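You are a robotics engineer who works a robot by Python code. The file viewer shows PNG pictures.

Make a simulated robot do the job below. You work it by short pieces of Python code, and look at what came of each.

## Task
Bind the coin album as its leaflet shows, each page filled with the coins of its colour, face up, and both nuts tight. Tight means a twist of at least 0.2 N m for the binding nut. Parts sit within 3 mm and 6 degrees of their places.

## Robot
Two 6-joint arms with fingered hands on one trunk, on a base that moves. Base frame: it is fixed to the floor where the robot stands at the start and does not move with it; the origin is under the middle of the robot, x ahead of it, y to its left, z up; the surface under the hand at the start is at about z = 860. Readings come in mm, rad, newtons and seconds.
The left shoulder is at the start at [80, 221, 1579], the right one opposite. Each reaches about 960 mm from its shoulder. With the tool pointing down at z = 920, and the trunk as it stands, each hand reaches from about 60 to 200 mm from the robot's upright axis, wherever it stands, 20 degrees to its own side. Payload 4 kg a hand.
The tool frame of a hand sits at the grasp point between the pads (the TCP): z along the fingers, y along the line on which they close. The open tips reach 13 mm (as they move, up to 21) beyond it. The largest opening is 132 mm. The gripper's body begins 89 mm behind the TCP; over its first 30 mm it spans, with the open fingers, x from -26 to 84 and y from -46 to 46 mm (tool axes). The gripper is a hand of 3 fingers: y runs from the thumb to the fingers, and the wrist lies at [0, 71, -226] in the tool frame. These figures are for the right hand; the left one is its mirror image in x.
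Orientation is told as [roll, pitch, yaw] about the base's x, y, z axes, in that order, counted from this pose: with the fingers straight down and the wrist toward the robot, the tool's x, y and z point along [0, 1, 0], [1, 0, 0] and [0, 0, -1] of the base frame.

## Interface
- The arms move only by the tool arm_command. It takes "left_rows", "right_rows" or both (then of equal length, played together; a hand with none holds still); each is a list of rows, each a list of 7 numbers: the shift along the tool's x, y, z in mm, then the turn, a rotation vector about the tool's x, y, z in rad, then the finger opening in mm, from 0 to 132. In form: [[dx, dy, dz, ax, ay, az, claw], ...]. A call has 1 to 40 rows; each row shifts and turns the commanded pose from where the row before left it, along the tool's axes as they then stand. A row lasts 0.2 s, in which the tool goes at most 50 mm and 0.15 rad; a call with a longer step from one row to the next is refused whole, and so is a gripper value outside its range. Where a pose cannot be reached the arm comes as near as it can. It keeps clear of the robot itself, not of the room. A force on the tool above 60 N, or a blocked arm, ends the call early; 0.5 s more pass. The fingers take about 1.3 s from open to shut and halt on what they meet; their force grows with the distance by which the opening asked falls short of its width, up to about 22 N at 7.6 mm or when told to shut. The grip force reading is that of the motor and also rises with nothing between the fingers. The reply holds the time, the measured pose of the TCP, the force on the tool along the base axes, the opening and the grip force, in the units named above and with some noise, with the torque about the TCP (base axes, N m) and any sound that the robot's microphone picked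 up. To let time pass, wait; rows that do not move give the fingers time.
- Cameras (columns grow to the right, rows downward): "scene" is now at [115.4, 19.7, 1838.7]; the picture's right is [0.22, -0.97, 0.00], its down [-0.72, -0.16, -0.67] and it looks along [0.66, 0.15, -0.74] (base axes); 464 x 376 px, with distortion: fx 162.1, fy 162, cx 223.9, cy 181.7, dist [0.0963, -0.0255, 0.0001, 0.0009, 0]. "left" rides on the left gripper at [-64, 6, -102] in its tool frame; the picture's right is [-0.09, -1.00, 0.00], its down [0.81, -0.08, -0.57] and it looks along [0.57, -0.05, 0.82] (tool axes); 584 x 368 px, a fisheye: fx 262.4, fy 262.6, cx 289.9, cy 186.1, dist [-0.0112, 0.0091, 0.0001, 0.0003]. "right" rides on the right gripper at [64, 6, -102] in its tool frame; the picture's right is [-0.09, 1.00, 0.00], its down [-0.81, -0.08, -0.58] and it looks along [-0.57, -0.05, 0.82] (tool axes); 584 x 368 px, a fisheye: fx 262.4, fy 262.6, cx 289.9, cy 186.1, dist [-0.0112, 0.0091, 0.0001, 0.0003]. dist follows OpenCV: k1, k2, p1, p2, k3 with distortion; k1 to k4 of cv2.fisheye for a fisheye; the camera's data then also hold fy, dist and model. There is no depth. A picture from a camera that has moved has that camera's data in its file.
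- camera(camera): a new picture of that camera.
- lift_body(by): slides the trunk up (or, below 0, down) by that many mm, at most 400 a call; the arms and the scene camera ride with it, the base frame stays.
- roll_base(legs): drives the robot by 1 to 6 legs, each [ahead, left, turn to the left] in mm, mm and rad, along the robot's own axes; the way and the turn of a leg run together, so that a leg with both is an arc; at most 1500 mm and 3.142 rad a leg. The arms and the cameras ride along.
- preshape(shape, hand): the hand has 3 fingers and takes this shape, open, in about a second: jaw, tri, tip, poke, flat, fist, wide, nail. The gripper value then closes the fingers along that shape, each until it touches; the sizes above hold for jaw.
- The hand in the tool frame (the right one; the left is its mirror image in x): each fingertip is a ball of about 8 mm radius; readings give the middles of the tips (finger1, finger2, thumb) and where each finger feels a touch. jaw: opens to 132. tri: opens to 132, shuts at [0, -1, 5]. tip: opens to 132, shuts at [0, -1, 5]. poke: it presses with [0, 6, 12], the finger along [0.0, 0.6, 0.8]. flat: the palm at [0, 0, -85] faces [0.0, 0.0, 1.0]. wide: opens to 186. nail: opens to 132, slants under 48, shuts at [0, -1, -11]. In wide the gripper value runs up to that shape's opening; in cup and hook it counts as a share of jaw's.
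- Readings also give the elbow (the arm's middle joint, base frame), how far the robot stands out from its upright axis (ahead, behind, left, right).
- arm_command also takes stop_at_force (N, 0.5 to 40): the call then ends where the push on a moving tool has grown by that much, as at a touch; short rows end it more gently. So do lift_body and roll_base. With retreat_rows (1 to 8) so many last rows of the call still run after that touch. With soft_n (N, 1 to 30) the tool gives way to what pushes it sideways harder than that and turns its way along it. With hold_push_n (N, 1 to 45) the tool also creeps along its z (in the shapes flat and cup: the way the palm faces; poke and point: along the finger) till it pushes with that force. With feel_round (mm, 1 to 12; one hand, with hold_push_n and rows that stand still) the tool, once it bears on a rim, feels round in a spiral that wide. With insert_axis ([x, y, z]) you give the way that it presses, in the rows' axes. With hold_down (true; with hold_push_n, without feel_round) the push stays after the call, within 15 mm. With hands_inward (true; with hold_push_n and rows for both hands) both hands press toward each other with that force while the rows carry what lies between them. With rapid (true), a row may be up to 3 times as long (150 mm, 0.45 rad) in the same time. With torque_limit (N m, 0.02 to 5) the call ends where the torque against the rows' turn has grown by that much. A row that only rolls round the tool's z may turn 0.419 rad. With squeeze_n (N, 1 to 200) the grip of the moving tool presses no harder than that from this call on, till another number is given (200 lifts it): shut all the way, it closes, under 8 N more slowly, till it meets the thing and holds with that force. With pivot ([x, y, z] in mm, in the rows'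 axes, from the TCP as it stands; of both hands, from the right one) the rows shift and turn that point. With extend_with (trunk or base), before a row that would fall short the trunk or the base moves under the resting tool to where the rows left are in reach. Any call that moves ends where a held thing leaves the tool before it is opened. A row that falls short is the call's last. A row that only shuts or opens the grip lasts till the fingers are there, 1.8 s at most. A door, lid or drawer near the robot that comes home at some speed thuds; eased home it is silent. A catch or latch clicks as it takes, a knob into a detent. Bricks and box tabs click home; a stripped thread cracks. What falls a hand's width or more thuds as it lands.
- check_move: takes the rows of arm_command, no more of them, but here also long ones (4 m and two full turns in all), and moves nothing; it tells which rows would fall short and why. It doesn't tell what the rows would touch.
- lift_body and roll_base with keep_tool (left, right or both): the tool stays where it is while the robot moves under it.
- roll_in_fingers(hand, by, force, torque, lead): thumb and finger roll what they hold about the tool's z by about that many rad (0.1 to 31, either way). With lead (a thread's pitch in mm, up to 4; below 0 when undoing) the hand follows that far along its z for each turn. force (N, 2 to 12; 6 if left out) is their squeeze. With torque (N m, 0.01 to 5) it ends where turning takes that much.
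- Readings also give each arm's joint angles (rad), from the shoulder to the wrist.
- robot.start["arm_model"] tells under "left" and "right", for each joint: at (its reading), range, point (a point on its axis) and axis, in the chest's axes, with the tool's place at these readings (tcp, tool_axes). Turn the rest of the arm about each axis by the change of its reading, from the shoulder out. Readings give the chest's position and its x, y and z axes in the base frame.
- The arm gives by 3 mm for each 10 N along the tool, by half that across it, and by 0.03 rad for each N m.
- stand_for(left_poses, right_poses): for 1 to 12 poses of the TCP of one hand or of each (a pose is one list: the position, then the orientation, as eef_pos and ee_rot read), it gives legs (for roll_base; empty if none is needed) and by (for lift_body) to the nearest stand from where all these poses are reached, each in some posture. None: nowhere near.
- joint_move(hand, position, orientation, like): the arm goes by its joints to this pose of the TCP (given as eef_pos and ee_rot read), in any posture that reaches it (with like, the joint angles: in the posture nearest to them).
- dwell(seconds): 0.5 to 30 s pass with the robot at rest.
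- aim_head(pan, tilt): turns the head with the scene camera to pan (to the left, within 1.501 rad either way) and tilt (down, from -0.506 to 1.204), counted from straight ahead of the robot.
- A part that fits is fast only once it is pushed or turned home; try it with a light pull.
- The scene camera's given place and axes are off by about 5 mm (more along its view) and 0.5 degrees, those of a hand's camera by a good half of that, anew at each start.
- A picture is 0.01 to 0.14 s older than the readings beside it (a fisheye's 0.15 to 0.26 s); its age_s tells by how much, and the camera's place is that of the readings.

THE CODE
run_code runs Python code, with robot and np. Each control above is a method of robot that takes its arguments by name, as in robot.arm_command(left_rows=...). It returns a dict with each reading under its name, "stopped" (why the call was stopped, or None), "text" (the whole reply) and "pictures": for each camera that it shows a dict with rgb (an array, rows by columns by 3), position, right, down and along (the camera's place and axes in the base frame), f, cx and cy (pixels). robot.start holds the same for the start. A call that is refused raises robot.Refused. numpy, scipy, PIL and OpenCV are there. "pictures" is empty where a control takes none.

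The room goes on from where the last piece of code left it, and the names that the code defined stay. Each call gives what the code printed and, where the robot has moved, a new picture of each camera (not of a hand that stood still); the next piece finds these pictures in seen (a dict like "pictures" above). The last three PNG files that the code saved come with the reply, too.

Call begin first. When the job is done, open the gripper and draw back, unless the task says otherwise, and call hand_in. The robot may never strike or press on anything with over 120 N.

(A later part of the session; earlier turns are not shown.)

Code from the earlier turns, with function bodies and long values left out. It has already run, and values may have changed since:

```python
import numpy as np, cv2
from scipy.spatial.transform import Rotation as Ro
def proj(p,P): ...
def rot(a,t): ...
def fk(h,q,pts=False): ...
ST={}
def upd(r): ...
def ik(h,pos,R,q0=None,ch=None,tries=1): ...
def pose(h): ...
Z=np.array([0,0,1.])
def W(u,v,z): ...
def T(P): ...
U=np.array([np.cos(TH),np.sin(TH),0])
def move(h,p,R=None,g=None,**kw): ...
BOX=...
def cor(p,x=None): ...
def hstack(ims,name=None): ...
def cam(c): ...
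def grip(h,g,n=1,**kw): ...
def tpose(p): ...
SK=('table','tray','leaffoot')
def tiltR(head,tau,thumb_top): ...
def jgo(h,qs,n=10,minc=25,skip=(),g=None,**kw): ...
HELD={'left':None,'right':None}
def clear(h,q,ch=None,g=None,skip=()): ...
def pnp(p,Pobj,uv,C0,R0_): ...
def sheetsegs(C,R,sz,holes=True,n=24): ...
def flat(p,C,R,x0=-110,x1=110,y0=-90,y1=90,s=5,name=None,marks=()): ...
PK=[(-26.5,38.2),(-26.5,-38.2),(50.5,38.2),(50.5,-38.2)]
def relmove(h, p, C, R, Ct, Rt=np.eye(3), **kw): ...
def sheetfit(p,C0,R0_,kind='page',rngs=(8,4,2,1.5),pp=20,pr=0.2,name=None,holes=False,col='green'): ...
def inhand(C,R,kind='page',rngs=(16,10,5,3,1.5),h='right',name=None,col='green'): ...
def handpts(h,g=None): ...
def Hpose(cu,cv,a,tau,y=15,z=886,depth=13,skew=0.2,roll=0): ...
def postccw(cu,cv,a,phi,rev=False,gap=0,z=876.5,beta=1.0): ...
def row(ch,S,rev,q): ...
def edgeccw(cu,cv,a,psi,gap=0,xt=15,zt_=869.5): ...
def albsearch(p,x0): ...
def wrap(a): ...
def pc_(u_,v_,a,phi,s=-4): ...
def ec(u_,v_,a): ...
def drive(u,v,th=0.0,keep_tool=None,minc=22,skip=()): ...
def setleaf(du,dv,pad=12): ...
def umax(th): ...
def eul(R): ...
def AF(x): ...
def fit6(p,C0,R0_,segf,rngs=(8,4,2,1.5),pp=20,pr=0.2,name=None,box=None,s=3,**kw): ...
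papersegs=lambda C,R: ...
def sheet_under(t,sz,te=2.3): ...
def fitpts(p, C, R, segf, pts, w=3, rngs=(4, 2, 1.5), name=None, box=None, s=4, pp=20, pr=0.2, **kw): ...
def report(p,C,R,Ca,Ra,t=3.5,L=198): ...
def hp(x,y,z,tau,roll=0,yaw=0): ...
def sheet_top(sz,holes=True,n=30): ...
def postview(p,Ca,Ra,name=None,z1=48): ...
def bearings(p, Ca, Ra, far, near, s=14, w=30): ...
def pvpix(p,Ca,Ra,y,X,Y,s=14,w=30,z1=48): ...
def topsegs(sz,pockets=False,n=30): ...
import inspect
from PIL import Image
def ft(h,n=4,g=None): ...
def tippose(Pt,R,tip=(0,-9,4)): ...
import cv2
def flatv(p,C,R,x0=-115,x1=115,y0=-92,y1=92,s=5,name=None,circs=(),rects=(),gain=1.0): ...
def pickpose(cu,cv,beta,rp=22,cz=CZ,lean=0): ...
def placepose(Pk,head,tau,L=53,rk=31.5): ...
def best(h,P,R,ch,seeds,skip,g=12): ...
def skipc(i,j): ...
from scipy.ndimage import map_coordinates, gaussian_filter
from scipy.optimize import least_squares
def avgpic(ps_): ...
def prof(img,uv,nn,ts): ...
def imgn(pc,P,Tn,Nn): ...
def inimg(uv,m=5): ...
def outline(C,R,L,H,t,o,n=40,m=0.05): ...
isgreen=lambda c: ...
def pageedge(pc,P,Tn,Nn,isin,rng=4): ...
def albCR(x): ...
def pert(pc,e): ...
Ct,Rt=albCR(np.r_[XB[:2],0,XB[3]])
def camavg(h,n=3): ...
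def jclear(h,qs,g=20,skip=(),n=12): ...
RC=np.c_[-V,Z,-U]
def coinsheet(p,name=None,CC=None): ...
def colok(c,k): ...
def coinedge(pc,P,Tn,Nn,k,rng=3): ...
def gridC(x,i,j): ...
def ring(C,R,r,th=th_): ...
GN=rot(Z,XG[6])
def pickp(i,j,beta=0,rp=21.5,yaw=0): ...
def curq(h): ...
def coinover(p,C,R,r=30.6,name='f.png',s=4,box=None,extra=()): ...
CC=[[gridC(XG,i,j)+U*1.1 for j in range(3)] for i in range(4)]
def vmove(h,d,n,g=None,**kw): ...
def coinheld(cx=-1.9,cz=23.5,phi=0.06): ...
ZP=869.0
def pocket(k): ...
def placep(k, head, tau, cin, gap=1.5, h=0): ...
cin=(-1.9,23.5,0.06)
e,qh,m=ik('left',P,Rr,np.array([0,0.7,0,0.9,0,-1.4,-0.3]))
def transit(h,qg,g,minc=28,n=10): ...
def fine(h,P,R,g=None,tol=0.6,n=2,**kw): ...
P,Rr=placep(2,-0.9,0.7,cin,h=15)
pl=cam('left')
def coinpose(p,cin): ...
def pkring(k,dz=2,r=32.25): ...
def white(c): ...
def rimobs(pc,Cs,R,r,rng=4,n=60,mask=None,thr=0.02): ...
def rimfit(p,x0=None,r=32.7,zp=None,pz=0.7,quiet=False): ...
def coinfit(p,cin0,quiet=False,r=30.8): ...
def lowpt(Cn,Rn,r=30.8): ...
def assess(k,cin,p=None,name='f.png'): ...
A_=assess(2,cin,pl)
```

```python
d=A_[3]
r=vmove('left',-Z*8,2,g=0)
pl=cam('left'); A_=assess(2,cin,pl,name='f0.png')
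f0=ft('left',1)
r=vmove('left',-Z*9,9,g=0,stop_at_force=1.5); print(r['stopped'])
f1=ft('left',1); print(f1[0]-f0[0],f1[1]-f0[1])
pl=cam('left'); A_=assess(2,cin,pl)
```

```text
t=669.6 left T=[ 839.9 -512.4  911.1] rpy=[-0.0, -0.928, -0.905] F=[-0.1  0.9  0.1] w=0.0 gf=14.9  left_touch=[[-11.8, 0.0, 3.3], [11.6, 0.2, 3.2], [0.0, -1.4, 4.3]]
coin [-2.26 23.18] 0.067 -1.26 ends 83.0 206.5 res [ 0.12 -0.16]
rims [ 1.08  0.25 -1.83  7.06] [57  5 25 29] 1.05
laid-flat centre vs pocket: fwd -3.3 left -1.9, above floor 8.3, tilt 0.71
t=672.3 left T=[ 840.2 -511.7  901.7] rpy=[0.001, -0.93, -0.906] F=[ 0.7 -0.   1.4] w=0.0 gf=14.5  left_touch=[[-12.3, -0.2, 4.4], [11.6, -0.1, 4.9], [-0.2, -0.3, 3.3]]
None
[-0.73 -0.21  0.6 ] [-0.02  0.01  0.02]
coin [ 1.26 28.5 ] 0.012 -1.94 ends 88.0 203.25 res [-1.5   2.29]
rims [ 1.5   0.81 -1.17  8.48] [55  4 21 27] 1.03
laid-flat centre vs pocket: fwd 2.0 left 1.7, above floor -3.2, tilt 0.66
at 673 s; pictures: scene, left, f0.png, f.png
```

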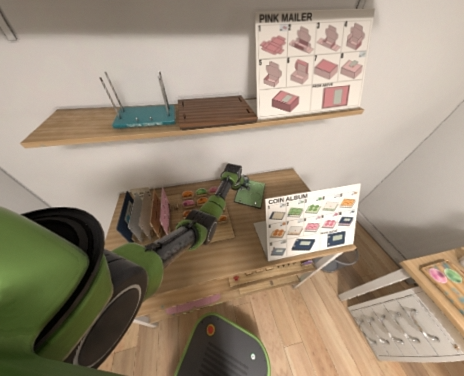

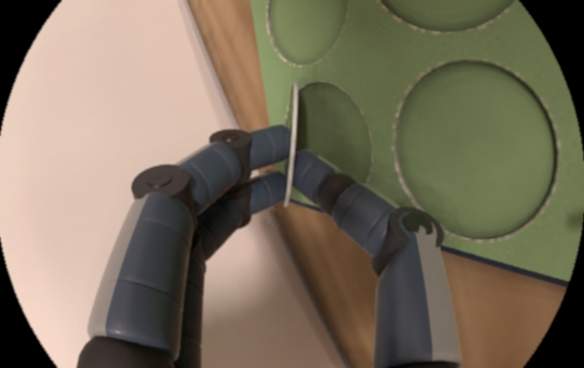

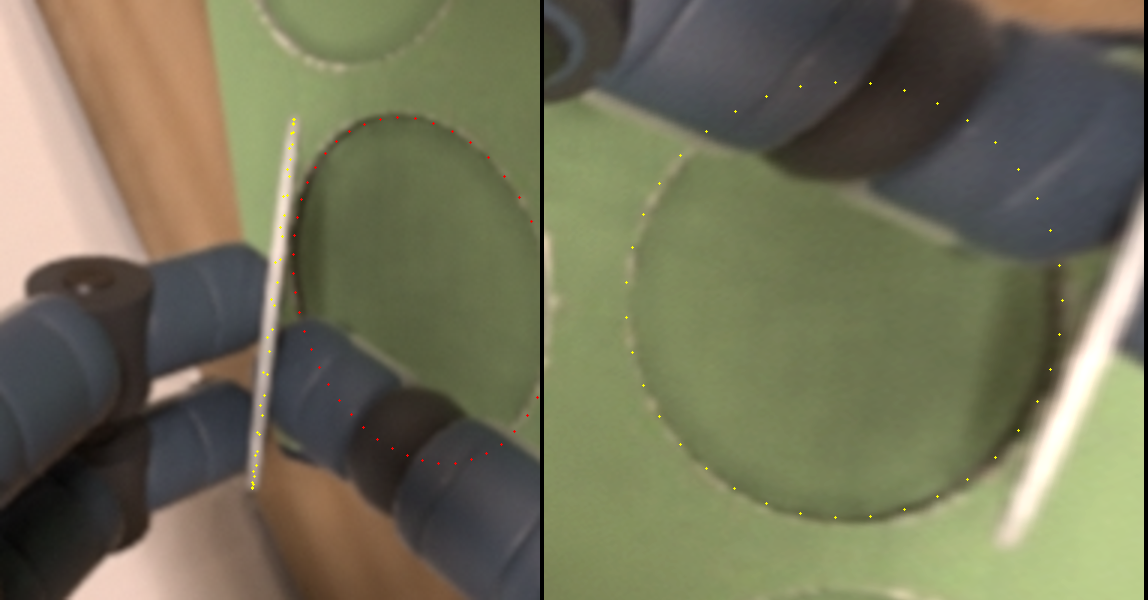

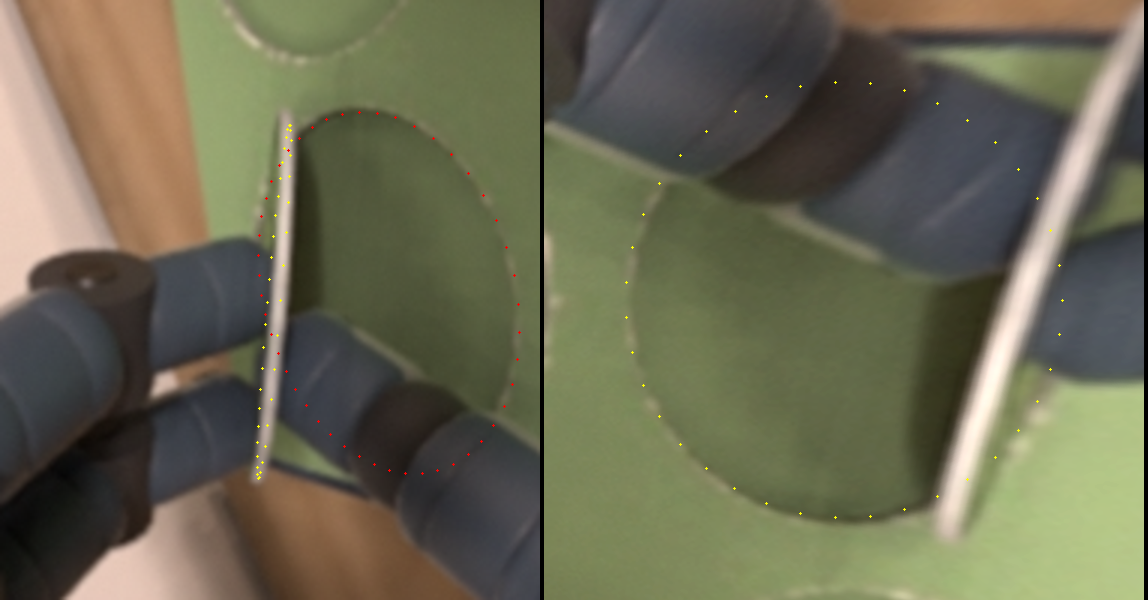

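```python
def coinfit(p,cin0,quiet=False,r=30.8,fix=False):
    pc=cor(p); tp,tR=tpose(p); th=np.linspace(0,2*np.pi,240,endpoint=False)
    def pts(x):
        M=rot([1,0,0],x[2]); return proj(pc,tp+(np.array([0,x[3],4])+np.c_[x[0]+r*np.cos(th),0*th,x[1]-4+r*np.sin(th)]@M.T)@tR.T)
    x=np.r_[cin0[:3],-1.2]; uv=pts(x); a=uv[uv[:,1].argmin()]; b=uv[uv[:,1].argmax()]
    img=gaussian_filter(p['rgb'].astype(float),(0.5,0.5,0)); w=img.min(-1)
    ys=np.arange(int(a[1])-16,int(b[1])+17); xs0=a[0]+(ys-a[1])*(b[0]-a[0])/(b[1]-a[1])
    ts=np.arange(-12,12.01,0.25); pr=map_coordinates(w,[ys[:,None]+0*ts,xs0[:,None]+ts],order=1)
    rd=pr[:,14:-14]-0.5*(pr[:,:-28]+pr[:,28:]); j=rd.argmax(1); xs=xs0+ts[j+14]; st=rd.max(1)
    mid=(ys>a[1]+6)&(ys<b[1]-15)&(st>8)
    cf=np.polyfit(ys[mid],xs[mid],2)
    for _ in range(3):
        m2=mid&(np.abs(np.polyval(cf,ys)-xs)<1.0); cf=np.polyfit(ys[m2],xs[m2],2)
    yy=np.arange(ys[0],ys[-1],0.25); xx=np.polyval(cf,yy)
    L=lambda o:map_coordinates(w,[yy,xx+o],order=1); s=L(0)-0.5*(L(-4)+L(4)); ds=np.gradient(gaussian_filter(s,2))
    mt=np.abs(yy-a[1])<10; mb=np.abs(yy-b[1])<10
    yt=yy[mt][ds[mt].argmax()]; yb=yy[mb][ds[mb].argmin()]
    near=np.argsort(np.linalg.norm(np.c_[x[0]+r*np.cos(th),x[1]+r*np.sin(th)]-[-60,-95],axis=1))[:96]
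    sp=0.02 if fix else 1.2
    def res(x):
        uv=pts(x); A=uv[uv[:,1].argmin()]; B=uv[uv[:,1].argmax()]
        return np.r_[(A[1]-yt)/.6,(B[1]-yb)/1.2,(uv[near,0]-np.polyval(cf,uv[near,1]))/2,(x[0]-cin0[0])/sp,(x[1]-cin0[1])/sp,(x[3]+1.2)/0.5]
    s_=least_squares(res,x,diff_step=1e-3,x_scale=[1,1,.01,1]); x=s_.x
    if not quiet: print('coin',x[:2],round(x[2],3),round(x[3],2),'ends',yt,yb,'res',s_.fun[:2])
    M=rot([1,0,0],x[2]); return x,tp+tR@(np.array([0,x[3],4])+M@[x[0],0,x[1]-4]),tR@M@np.c_[[1,0,0],[0,0,-1],[0,1,0]]
def assess(k,cin,p=None,name='f.png',fix=True):
    p=cam('left') if p is None else p
    xc,Cn,Rn=coinfit(p,cin,fix=fix); xr,Cs,Rk_,pts=rimfit(p); lo,d,tilt=lowpt(Cn,Rn); l=np.cross(Z,d)
    rel=lo-d*30.8-Cs[k]; print('laid-flat centre vs pocket: fwd %.1f left %.1f, above floor %.1f, tilt %.2f'%(rel@d,rel@l,lo[2]-Cs[k][2]+2,tilt))
    if name:
        a=coinover(p,Cn,Rn,30.8,None,3,extra=[ring(Cs[k],Rk_,32.7,np.linspace(0,2*np.pi,48,endpoint=False))[0]])
        b=flatv(p,Cs[k],Rk_,-45,45,-45,45,s=600/90,circs=[(0,0,32.7)],gain=1.2)
        hstack([a,b],name)
    return rel@d,rel@l,lo[2]-Cs[k][2]+2,d,l,xc
cin=(-2.2,23.3,0.06)
A_=assess(2,cin,pl,name=None)
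vmove('left',A_[3]*(-0.8-A_[0])-A_[4]*A_[1],2,g=0)
pl=cam('left'); A_=assess(2,cin,pl)
```

```text
coin [-2.19 23.3 ] 0.005 -1.39 ends 88.75 206.5 res [-9.85 -0.12]
rims [ 1.5   0.81 -1.17  8.48] [55  4 21 27] 1.03
laid-flat centre vs pocket: fwd -1.6 left -1.7, above floor 0.7, tilt 0.65
t=673.6 left T=[ 841.7 -511.8  900.7] rpy=[-0.001, -0.93, -0.906] F=[-1.5  0.6  2.5] w=0.0 gf=15.6  left_touch=[[-11.2, -0.8, 4.9], [12.4, -0.3, 4.9], [-0.2, -1.0, 2.8]]
coin [-2.2 23.3] -0.005 -1.42 ends 82.0 206.25 res [1.27 0.07]
rims [ 0.65  0.49 -1.28  7.15] [55  3 18 27] 0.98
laid-flat centre vs pocket: fwd -0.8 left -0.9, above floor 0.8, tilt 0.64
at 674 s; pictures: scene, f.png
```

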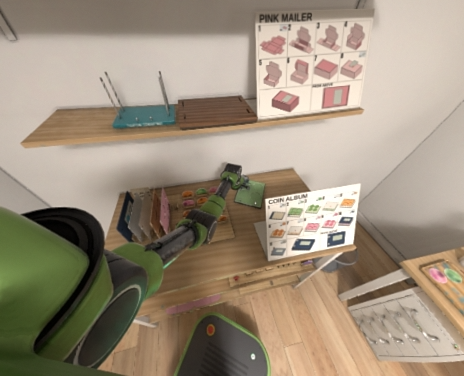

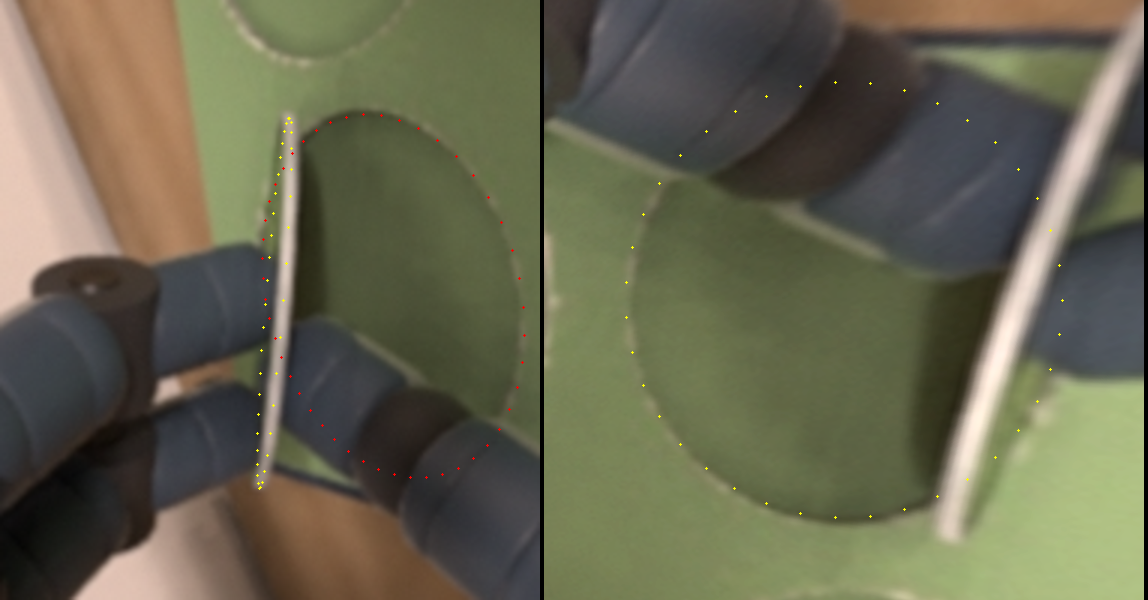

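```python
d=A_[3]
grip('left',10,2,quiet=True); p0=cam('left')
r=vmove('left',-d*24,8,g=10,stop_at_force=4); print(r['text'][:300])
HELD['left']=None
r=vmove('left',-d*10+Z*45,3,g=40)
pl=cam('left'); xr,Cs,Rk_,pts=rimfit(pl)
hstack([np.array(Image.fromarray(p0['rgb'][40:240,200:400]).resize((600,600),Image.BICUBIC)),flatv(pl,Cs[2],Rk_,-45,45,-45,45,s=600/90,circs=[(0,0,32.7)],gain=1.2)],'f.png');
```

```text
t=677.0 left T=[ 826.9 -493.1  900.4] rpy=[-0.002, -0.926, -0.904] F=[0.5 0.  0.2] w=11.8 gf=0.1 
t: 677.0
left_eef_pos: [959.9, 74.4, 900.4]
left_ee_rot: [-0.002, -0.926, -0.289]
left_contact_force: [0.4, 0.3, 0.2]
left_wrist_torque: [-0.03, 0.04, 0.02]
left_width: 11.8
left_gripper_force: 0.1
left_shape: jaw
left_fingertips: [[-11.7, 13.4, 5.1], [12.7, 13.1, 5.1], [0.4, -14.5, 3.7]]
left_joint
t=678.1 left T=[ 821.3 -486.   946. ] rpy=[-0.002, -0.926, -0.904] F=[ 0.4 -0.   0.6] w=41.4 gf=0.0 
rims [-0.1   0.22  1.9   8.33] [57 14 10 26] 1.08
at 678 s; pictures: scene, left, f.png
```

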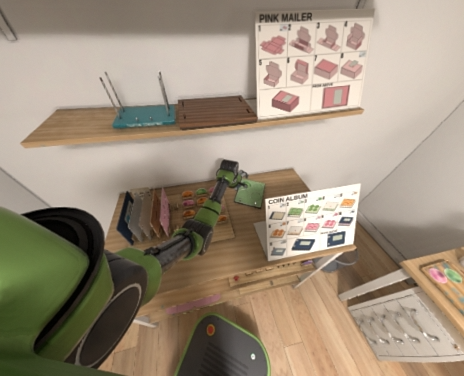

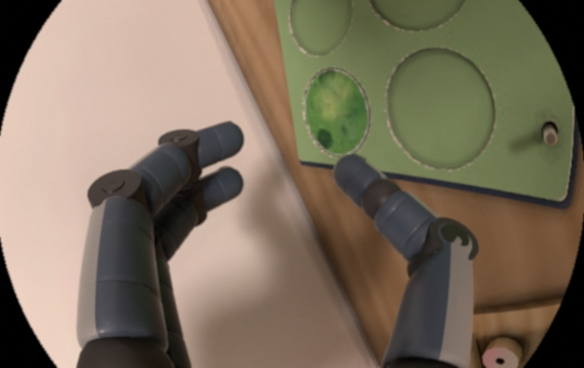

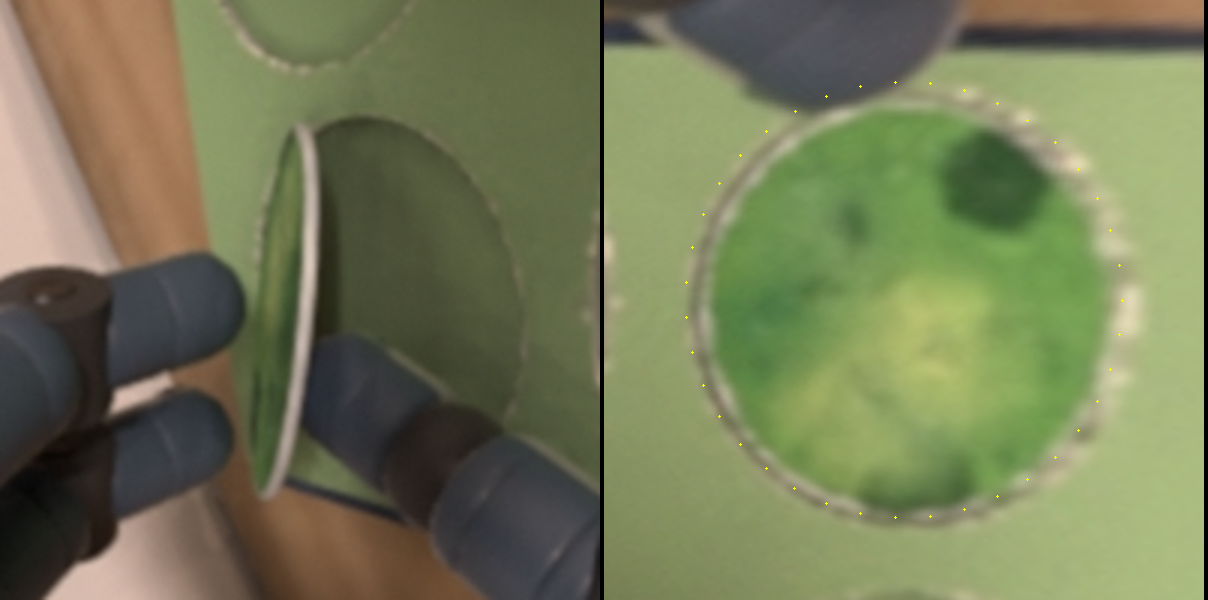

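```python
def pickcoin(i,j,beta=0.1,yaw=0,rp=21):
    P,Rk=pickp(i,j,beta,rp=rp,yaw=yaw)
    e,qh,m=ik('left',P+Z*55,Rk,np.array([0,0.3,0,2,0,-1.6,-2.7])); assert e<0.5 and m>0.01,(e,m)
    e2,qp,m2=ik('left',P,Rk,qh); c=clear('left',qp,None,16,skipc(i,j)); print('pick',i,j,round(m,2),round(m2,2),c); assert e2<0.5 and c[0]>12
    transit('left',qh,18)
    move('left',P+Z*22,Rk,g=18,quiet=True); fine('left',P+Z*22,Rk,18,n=1)
    r=move('left',P+Z*1.5,Rk,step=5,stop_at_force=3,quiet=True); assert not r['stopped'],r['stopped']
    err=fine('left',P,Rk,18,tol=1.2,n=1)
    p0=cam('left'); tp,tR=tpose(p0); cc_=tR.T@(CC[i][j]+U*1.0-tp)
    x,_,_=coinfit(p0,(cc_[0],cc_[2],0.0)); print('before closing',cc_,err)
    grip('left',0,1,squeeze_n=15,quiet=True); grip('left',0,1)
    assert all(t is not None for t in ST['left_touch'])
    r=vmove('left',Z*30,6,g=0,stop_at_force=6,quiet=True); assert not r['stopped'],r['stopped']
    vmove('left',Z*50,3,g=0,quiet=True)
    for k in (f'c{i}{j}',f'c{i}{j}t'): BOX.pop(k,None)
    p1=cam('left'); x,Cn,Rn=coinfit(p1,(cc_[0],cc_[2],0.06))
    hstack([coinover(p0,CC[i][j]+U*1.7,GN@RC,30.8,None,3),coinover(p1,Cn,Rn,30.8,None,3)],'pick.png')
    HELD['left']=coinheld(*x[:3]); return tuple(x[:3])
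def hovercoin(k,cin,head=-0.9,tau=0.7):
    P,Rr=placep(k,head,tau,cin,h=45)
    e,qh,m=ik('left',P,Rr,np.array([0,0.7,0,0.9,0,-1.4,-0.3])); assert e<0.5,(e,m)
    P,Rr=placep(k,head,tau,cin,h=8); e,q2,m2=ik('left',P,Rr,qh); print('place',round(m,2),round(m2,2),clear('left',q2,None,10,SK)); assert e<0.5
    transit('left',qh,0)
    move('left',P,Rr,g=0,step=12,quiet=True)
    return assess(k,cin,name='hover.png')
cin=pickcoin(2,2)
A_=hovercoin(3,cin)
```

```text
pick 2 2 0.33 0.36 (23.4, 'c32t', 5)
transit (31.5, 'c22t', 2) 1
t=682.6 left T=[ 746.2 -306.3  983.7] rpy=[0.103, 0.002, -3.128] F=[-0.4  0.4 -0.1] w=17.1 gf=0.0 
coin [-0.37 24.34] 0.001 -3.05 ends 86.25 207.5 res [-0.03  0.47]
before closing [ 0.54 -1.39 24.43] [2.09 0.47 0.19]
t=687.9 left T=[ 745.7 -306.9  927.9] rpy=[0.095, 0.002, -3.133] F=[-0.1  0.1  0.1] w=0.2 gf=15.2  left_touch=[[-11.8, 0.2, 4.7], [11.1, 0.2, 5.6], [-0.9, -0.9, 2.9]]
coin [ 1.03 24.59] 0.153 -0.89 ends 89.5 208.75 res [-0.18  0.71]
place 0.61 0.72 (78.0, 'leaf13', 28)
transit (49.6, 'shelf', 13) 1
t=695.9 left T=[ 801.2 -579.6  947. ] rpy=[-0.013, -1.019, -0.883] F=[ 0.1 -0.2 -0.4] w=0.2 gf=15.0  left_touch=[[-11.6, 0.0, 3.9], [11.4, 0.0, 3.9], [-0.1, -1.6, 4.0]]
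coin [ 1.02 24.59] 0.149 -1.14 ends 86.5 206.75 res [4.83 2.39]
rims [ 1.18 -1.12 -3.28  0.32] [16 39  4 33] 1.2
laid-flat centre vs pocket: fwd -3.2 left -1.5, above floor 12.2, tilt 0.69
at 697 s; pictures: scene, left, pick.png, hover.png
```

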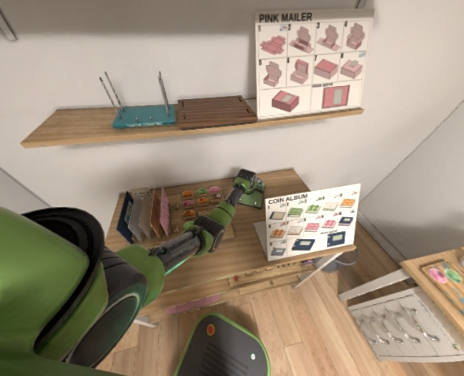

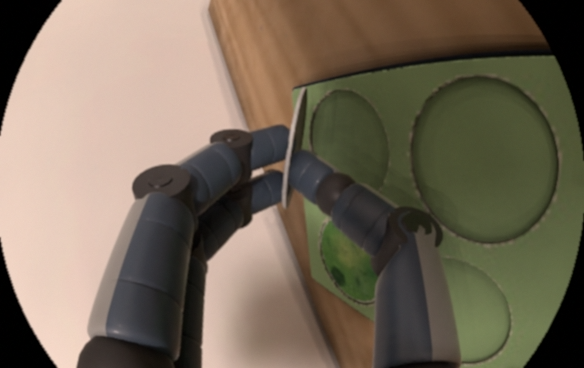

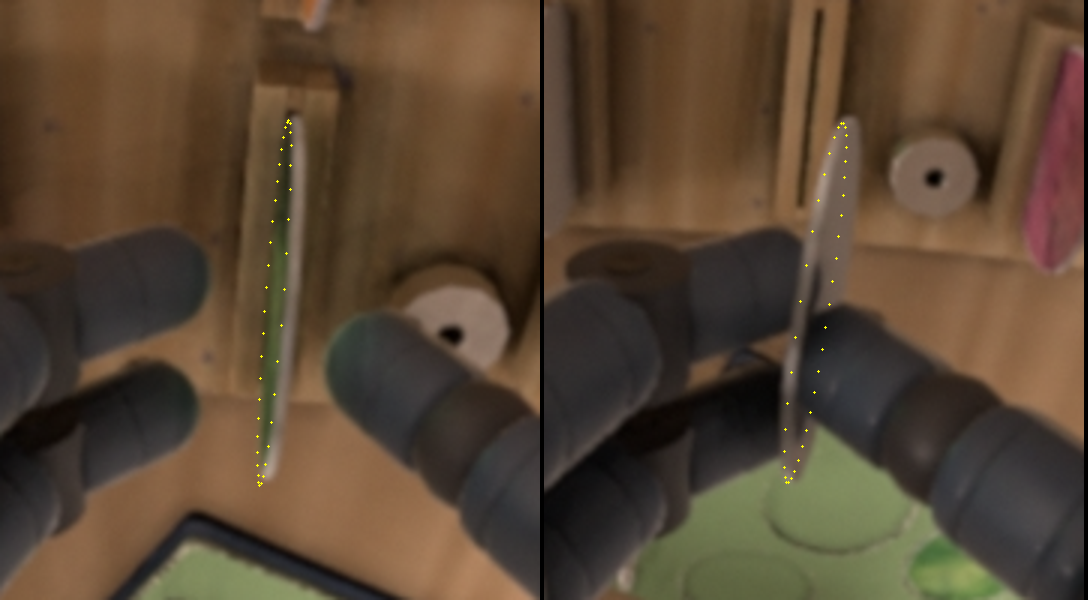

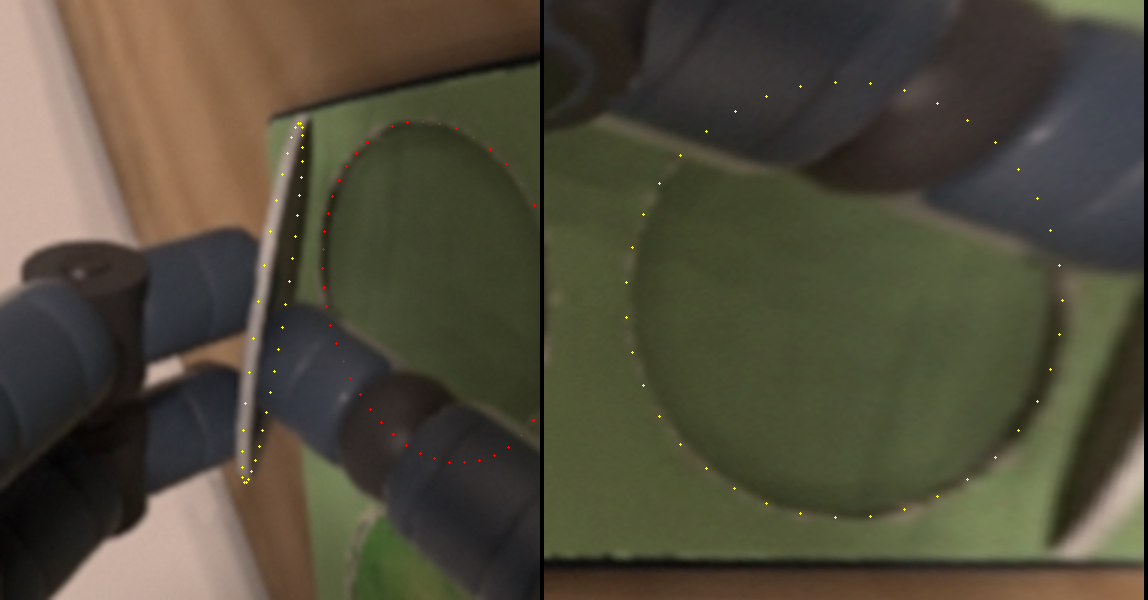

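```python
cin=(-0.4,24.4,0.16)
def landcoin(k,cin,A_,ft_=-1.0):
    phi0=A_[5][2]
    for it in range(5):
        f,l_,h,d,l,xc=A_
        touched=xc[2]<phi0-0.035
        if touched and abs(f-ft_)<0.7 and abs(l_)<0.8: break
        dz=0 if touched else (-(h-3) if h>5 else -max(h+2.5,2))
        r=vmove('left',d*(ft_-f)-l*l_+Z*dz,max(2,int(abs(dz)/2)),g=0,stop_at_force=3,quiet=True)
        if r['stopped']: print('STOP',r['stopped'])
        A_=assess(k,(cin[0],cin[1],xc[2]),name='land.png')
    return A_
p,R_=pose('left'); l=A_[4]; lo=p+R_@[0,-8,55]
M=rot(l,0.08); move('left',lo+M@(p-lo),M@R_,g=0,quiet=True)
A_=assess(3,cin,name=None)
A_=landcoin(3,cin,A_); print(ST['left_contact_force'],T(pose('left')[0]))
```

```text
coin [-0.4 24.4] 0.161 -1.32 ends 86.25 206.75 res [0.99 0.8 ]
rims [-1.84  0.57  0.05 -0.53] [21 43  1 26] 0.8
laid-flat centre vs pocket: fwd -3.5 left -3.7, above floor 8.3, tilt 0.78
coin [-0.4 24.4] 0.161 -1.34 ends 87.5 207.25 res [-1.07  0.39]
rims [ 0.8   0.91 -2.57 -1.68] [21 22  3 14] 1.14
laid-flat centre vs pocket: fwd -1.1 left -0.2, above floor 5.5, tilt 0.78
coin [-0.4 24.4] 0.158 -1.33 ends 87.25 207.25 res [-0.7   0.39]
rims [  0.63   0.46  -2.35 -10.6 ] [13 14  4  6] 0.97
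laid-flat centre vs pocket: fwd -0.6 left 0.9, above floor 2.7, tilt 0.78
coin [-0.42 24.4 ] 0.072 -1.35 ends 78.25 208.25 res [13.23 -0.49]
rims [ 2.34 -0.31 -3.95 -7.87] [12 12  6  4] 1.41
laid-flat centre vs pocket: fwd -0.8 left 0.6, above floor 1.7, tilt 0.70
[-2.1, 0.9, 2.2] [ 806.   -582.33  903.5 ]
at 700 s; pictures: scene, left, land.png
```

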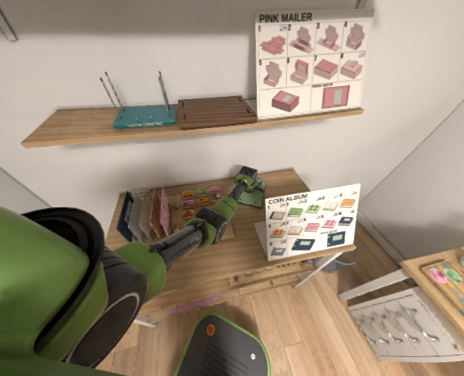

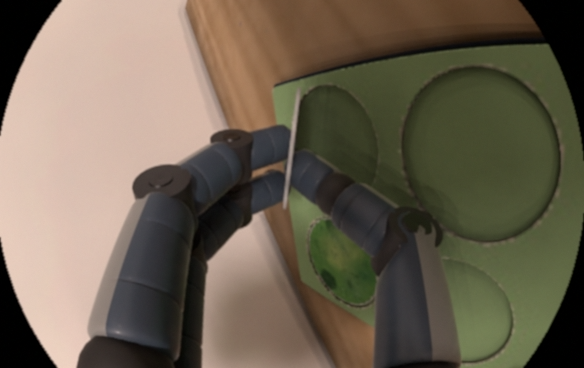

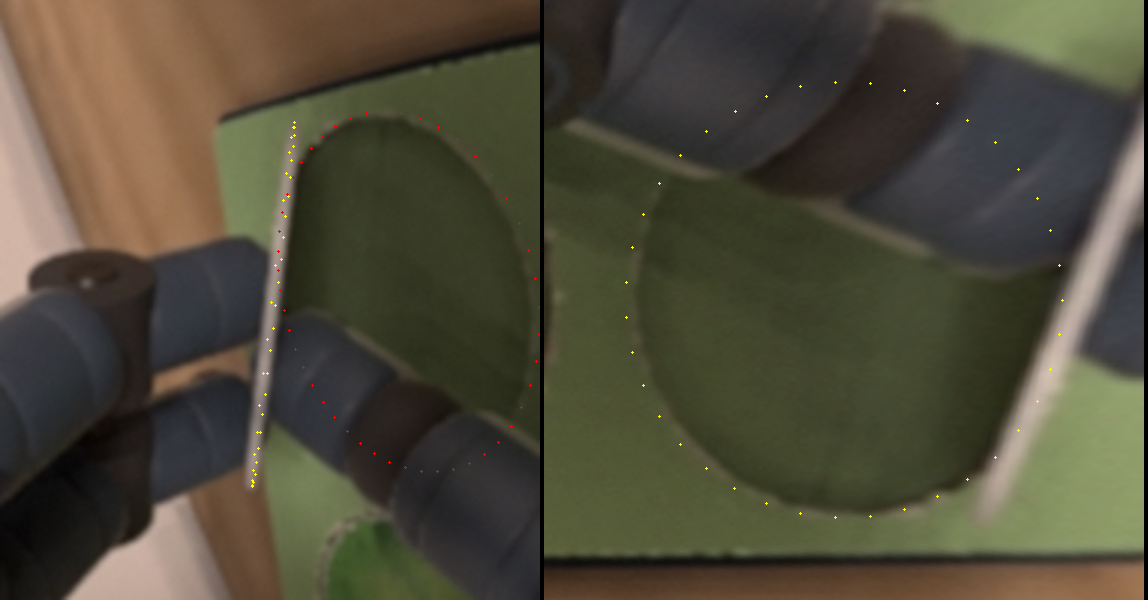

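```python
PCOL='g'
def ratio(c,col):
    r,g,b=c[...,0]+1.,c[...,1]+1.,c[...,2]+1.
    return r/g if col=='g' else ((b+g)/(2*r) if col=='o' else g/r)
def ispage(c,col):
    r,g,b=c[...,0]+1.,c[...,1]+1.,c[...,2]+1.
    if col=='g': return (g>r*1.05)&(g>b*1.2)
    if col=='o': return (r>g*1.45)&(b<g*0.62)
    if col=='p': return (r>g*1.3)&(b>g*0.9)
def rimobs(pc,Cs,R,r,rng=4,n=60,thr=0.03):
    th=np.linspace(0,2*np.pi,n,endpoint=False); P=[];Tn=[];Nn=[]
    for c in Cs:
        a,b,d=ring(c,R,r,th); P.append(a);Tn.append(b);Nn.append(d)
    P,Tn,Nn=map(np.vstack,(P,Tn,Nn)); uv,nn=imgn(pc,P,Tn,Nn); ts=np.arange(-rng-3,rng+3.01,0.25)
    tt=np.c_[-nn[:,1],nn[:,0]]
    pr=np.mean([prof(pc['rgb'],uv+tt*o,nn,ts) for o in (-2,-1,0,1,2)],0)
    f=gaussian_filter(ratio(pr,PCOL),(0,1.5))
    j=f[:,12:-12].argmax(1)+12; ii=np.arange(len(j)); pk=f[ii,j]-np.maximum(f[ii,j-12],f[ii,j+12])
    ok=inimg(uv,8)&ispage(pr[ii,j-12],PCOL)&ispage(pr[ii,j+12],PCOL)&(pk>thr)&(j>12)&(j<len(ts)-13)
    return uv+nn*ts[j][:,None],nn,ok
def outobs(pc,P,Tn,Nn,rng=4):
    uv,n=imgn(pc,P,Tn,Nn); ts=np.arange(-rng-3,rng+3.01,0.25); pr=prof(pc['rgb'],uv,n,ts)
    a=pr[:,:5].mean(1); ok=inimg(uv,8)&ispage(a,PCOL)
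    dv=np.linalg.norm(np.gradient(gaussian_filter(pr,(0,1.5,0)),axis=1),axis=-1); j=np.zeros(len(P),int)
    for i in np.where(ok)[0]:
        d=dv[i]; m=d[8:-8].max(); c=[k for k in range(8,len(ts)-8) if d[k]>=d[k-1] and d[k]>d[k+1] and d[k]>0.5*m]
        if not c or m<1.5: ok[i]=False
        else: j[i]=c[0]
    return uv+n*ts[j][:,None],n,ok
FILLED=set([2])
def rimfit(p,x0=None,r=32.7,zp=None,quiet=False,name=None):
    pc=cor(p); zp=ZP if zp is None else zp; x=np.zeros(6) if x0 is None else np.array(x0,float); o=np.array(pc['position'])
    th=np.linspace(0,2*np.pi,60,endpoint=False); ks=[k for k in range(4) if k not in FILLED]
    def cs(x):
        R=Ro.from_rotvec(np.array([x[4],x[5],x[3]])*1e-3).as_matrix()@Rt; c=Ct+Rt@[x[0],x[1],0]+Z*(zp-864.8+x[2]); return c,R
    def model(x):
        c,R=cs(x); P,Tn,Nn,sid=outline(c,R,199,153.5,0,o,n=30)
        return [c+R@[a,b,-0.3] for a,b in PK],R,P,Tn,Nn,((o-P)*Nn).sum(1)<0
    for rng in (6,3,2):
        Cs,R,P,Tn,Nn,far=model(x)
        uv,nn,ok=rimobs(pc,[Cs[k] for k in ks],R,r,rng) if ks else (np.zeros((0,2)),np.zeros((0,2)),np.zeros(0,bool))
        uv2,n2,ok2=outobs(pc,P,Tn,Nn,rng); ok2&=far
        def res(x):
            Cs,R,P2,_,_,_=model(x); r1=((proj(pc,np.vstack([ring(Cs[k],R,r,th)[0] for k in ks]))-uv)*nn).sum(1)[ok]/0.7 if ks else []
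            return np.r_[r1,((proj(pc,P2)-uv2)*n2).sum(1)[ok2]/1.0,x/[4,4,1.5,10,4,4]]
        s=least_squares(res,x,loss='soft_l1'); x=s.x
    if not quiet: print('rims',x,ok.reshape(-1,60).sum(1),ok2.reshape(4,-1).sum(1),round(np.sqrt(np.mean(s.fun**2)),2))
    Cs,R=model(x)[:2]
    if name:
        im=np.array(Image.fromarray(p['rgb']).resize((584*2,368*2),Image.BICUBIC))
        for u_,v_ in np.vstack([uv[ok],uv2[ok2]]): cv2.circle(im,(int(u_*2+1),int(v_*2+1)),1,(255,0,0),-1)
        Image.fromarray(im).save(name)
    return x,[c+Z*0.3 for c in Cs],R,uv[ok]
pl=cam('left'); rimfit(pl,name='r.png'); A_=assess(3,(-0.4,24.4,0.07),pl)
```

```text
rims [ 2.66 -0.3  -3.91  1.74 -2.27 -4.27] [9 2 4] [20  0  6 22] 0.58
coin [-0.42 24.4 ] 0.072 -1.34 ends 78.5 208.25 res [12.81 -0.49]
rims [ 2.66 -0.3  -3.91  1.74 -2.27 -4.27] [9 2 4] [20  0  6 22] 0.58
laid-flat centre vs pocket: fwd -1.2 left -0.2, above floor 1.4, tilt 0.70
at 700 s; pictures: r.png, f.png
```

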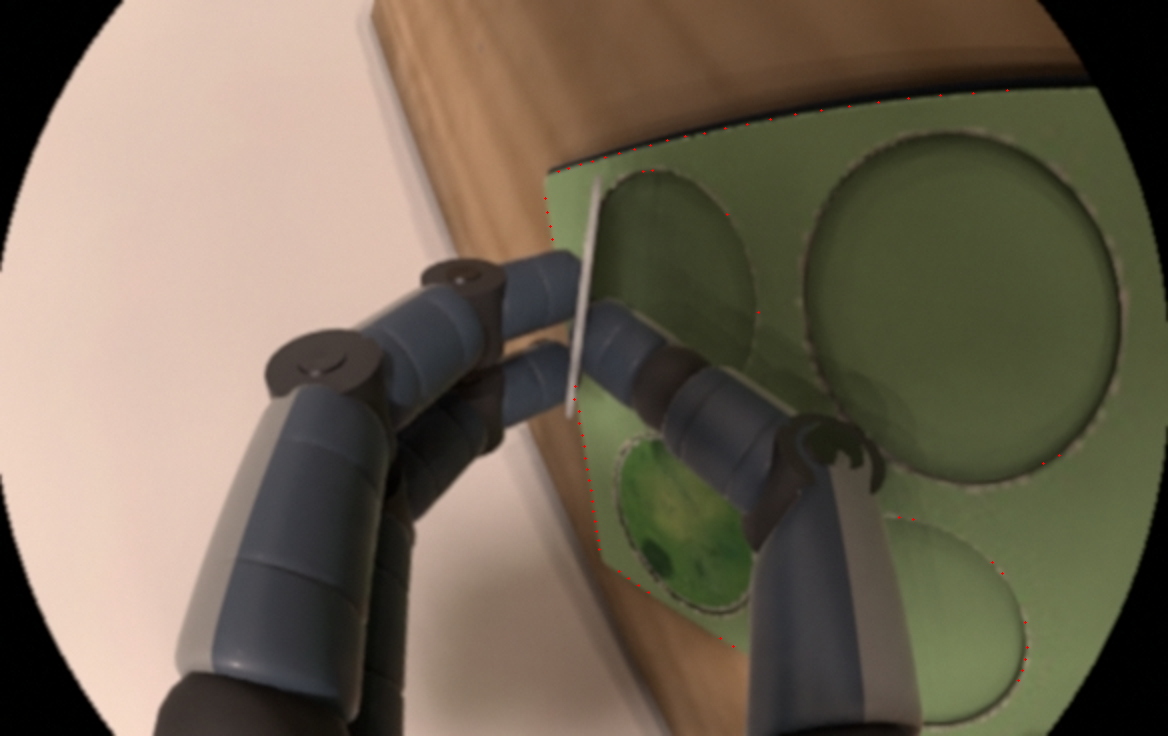

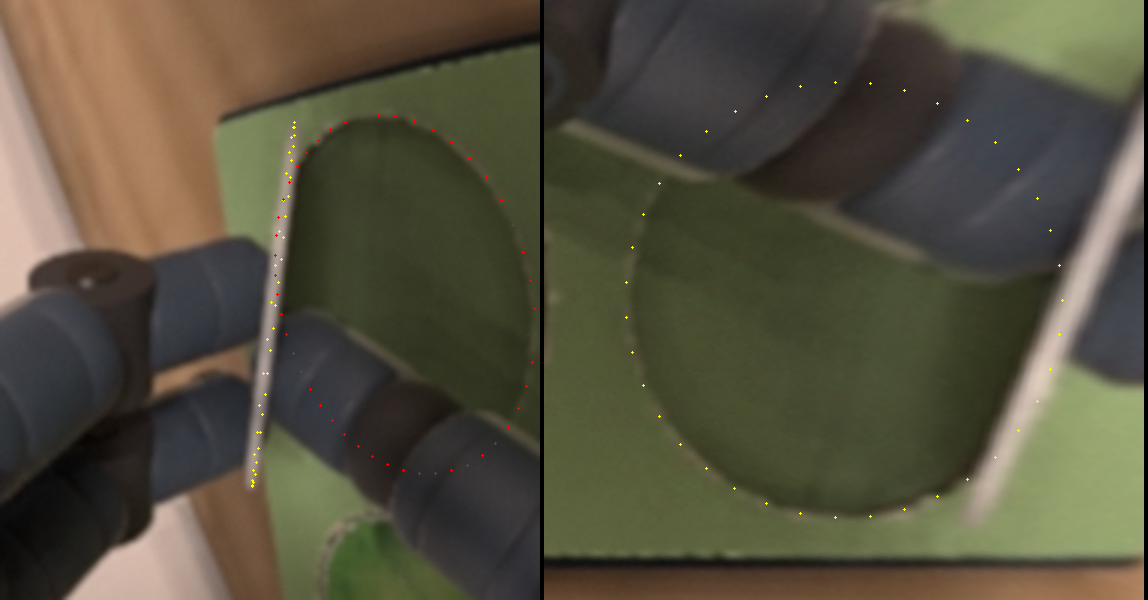

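```python
def still(h,t=0.5):
    upd(robot.dwell(seconds=t)); return cam(h)
pl=still('left'); A_=assess(3,(-0.4,24.4,0.07),pl); print(T(pose('left')[0]),ST['left_mean force'])
```

```text
coin [-0.42 24.4 ] 0.052 -1.49 ends 78.0 208.75 res [13.49 -0.89]
rims [ 3.68 -0.55 -2.7   1.06 -2.25 -4.09] [8 2 5] [19  0  6 22] 0.64
laid-flat centre vs pocket: fwd -1.7 left -0.4, above floor 0.6, tilt 0.68
[ 805.86 -582.35  903.3 ] [-2.14, 0.51, 2.41]
at 701 s; pictures: scene, f.png
```

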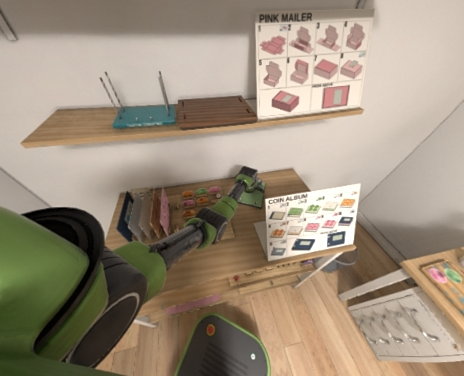

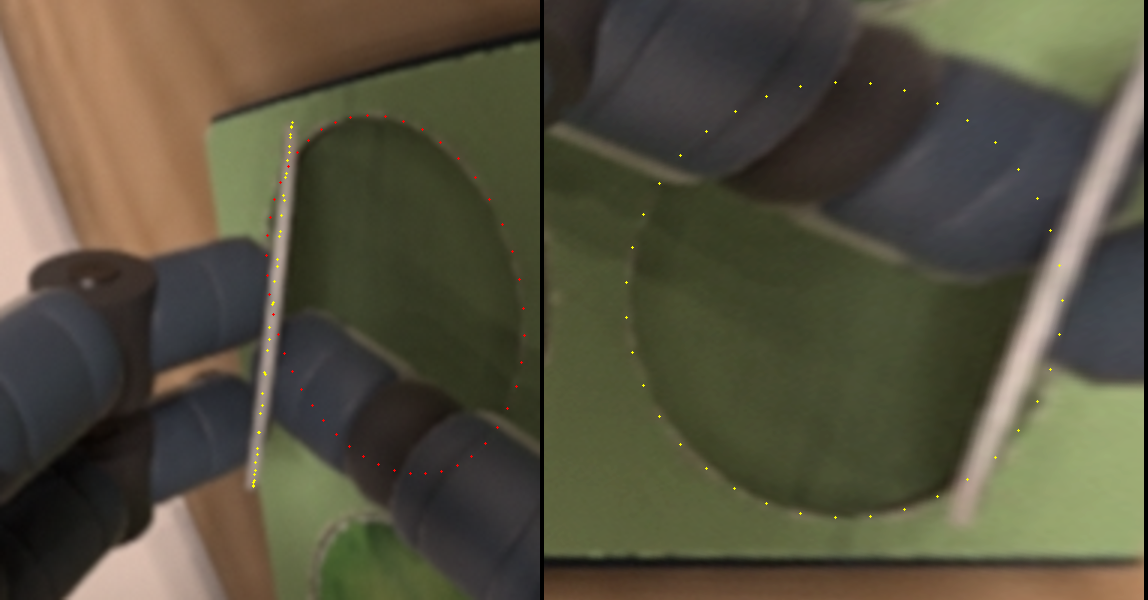

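```python
def releasecoin(k,A_):
    d=A_[3]
    grip('left',10,2,quiet=True); p0=cam('left')
    r=vmove('left',-d*24,8,g=10,stop_at_force=4,quiet=True); print('withdraw',r['stopped'],ST['left_contact_force'])
    HELD['left']=None; FILLED.add(k)
    r=vmove('left',-d*10+Z*45,3,g=40,quiet=True)
    pl=still('left'); xr,Cs,Rk_,pts=rimfit(pl)
    hstack([np.array(Image.fromarray(p0['rgb'][40:240,200:400]).resize((600,600),Image.BICUBIC)),flatv(pl,Cs[k],Rk_,-45,45,-45,45,s=600/90,gain=1.2)],'done.png')
    return xr
xr=releasecoin(3,A_)
```

```text
withdraw None [-0.2, -0.6, -0.9]
rims [ 3.87 -1.16 -0.07  1.38 -0.18 -5.09] [14 11] [30 20 16 28] 0.53
at 706 s; pictures: scene, left, done.png
```

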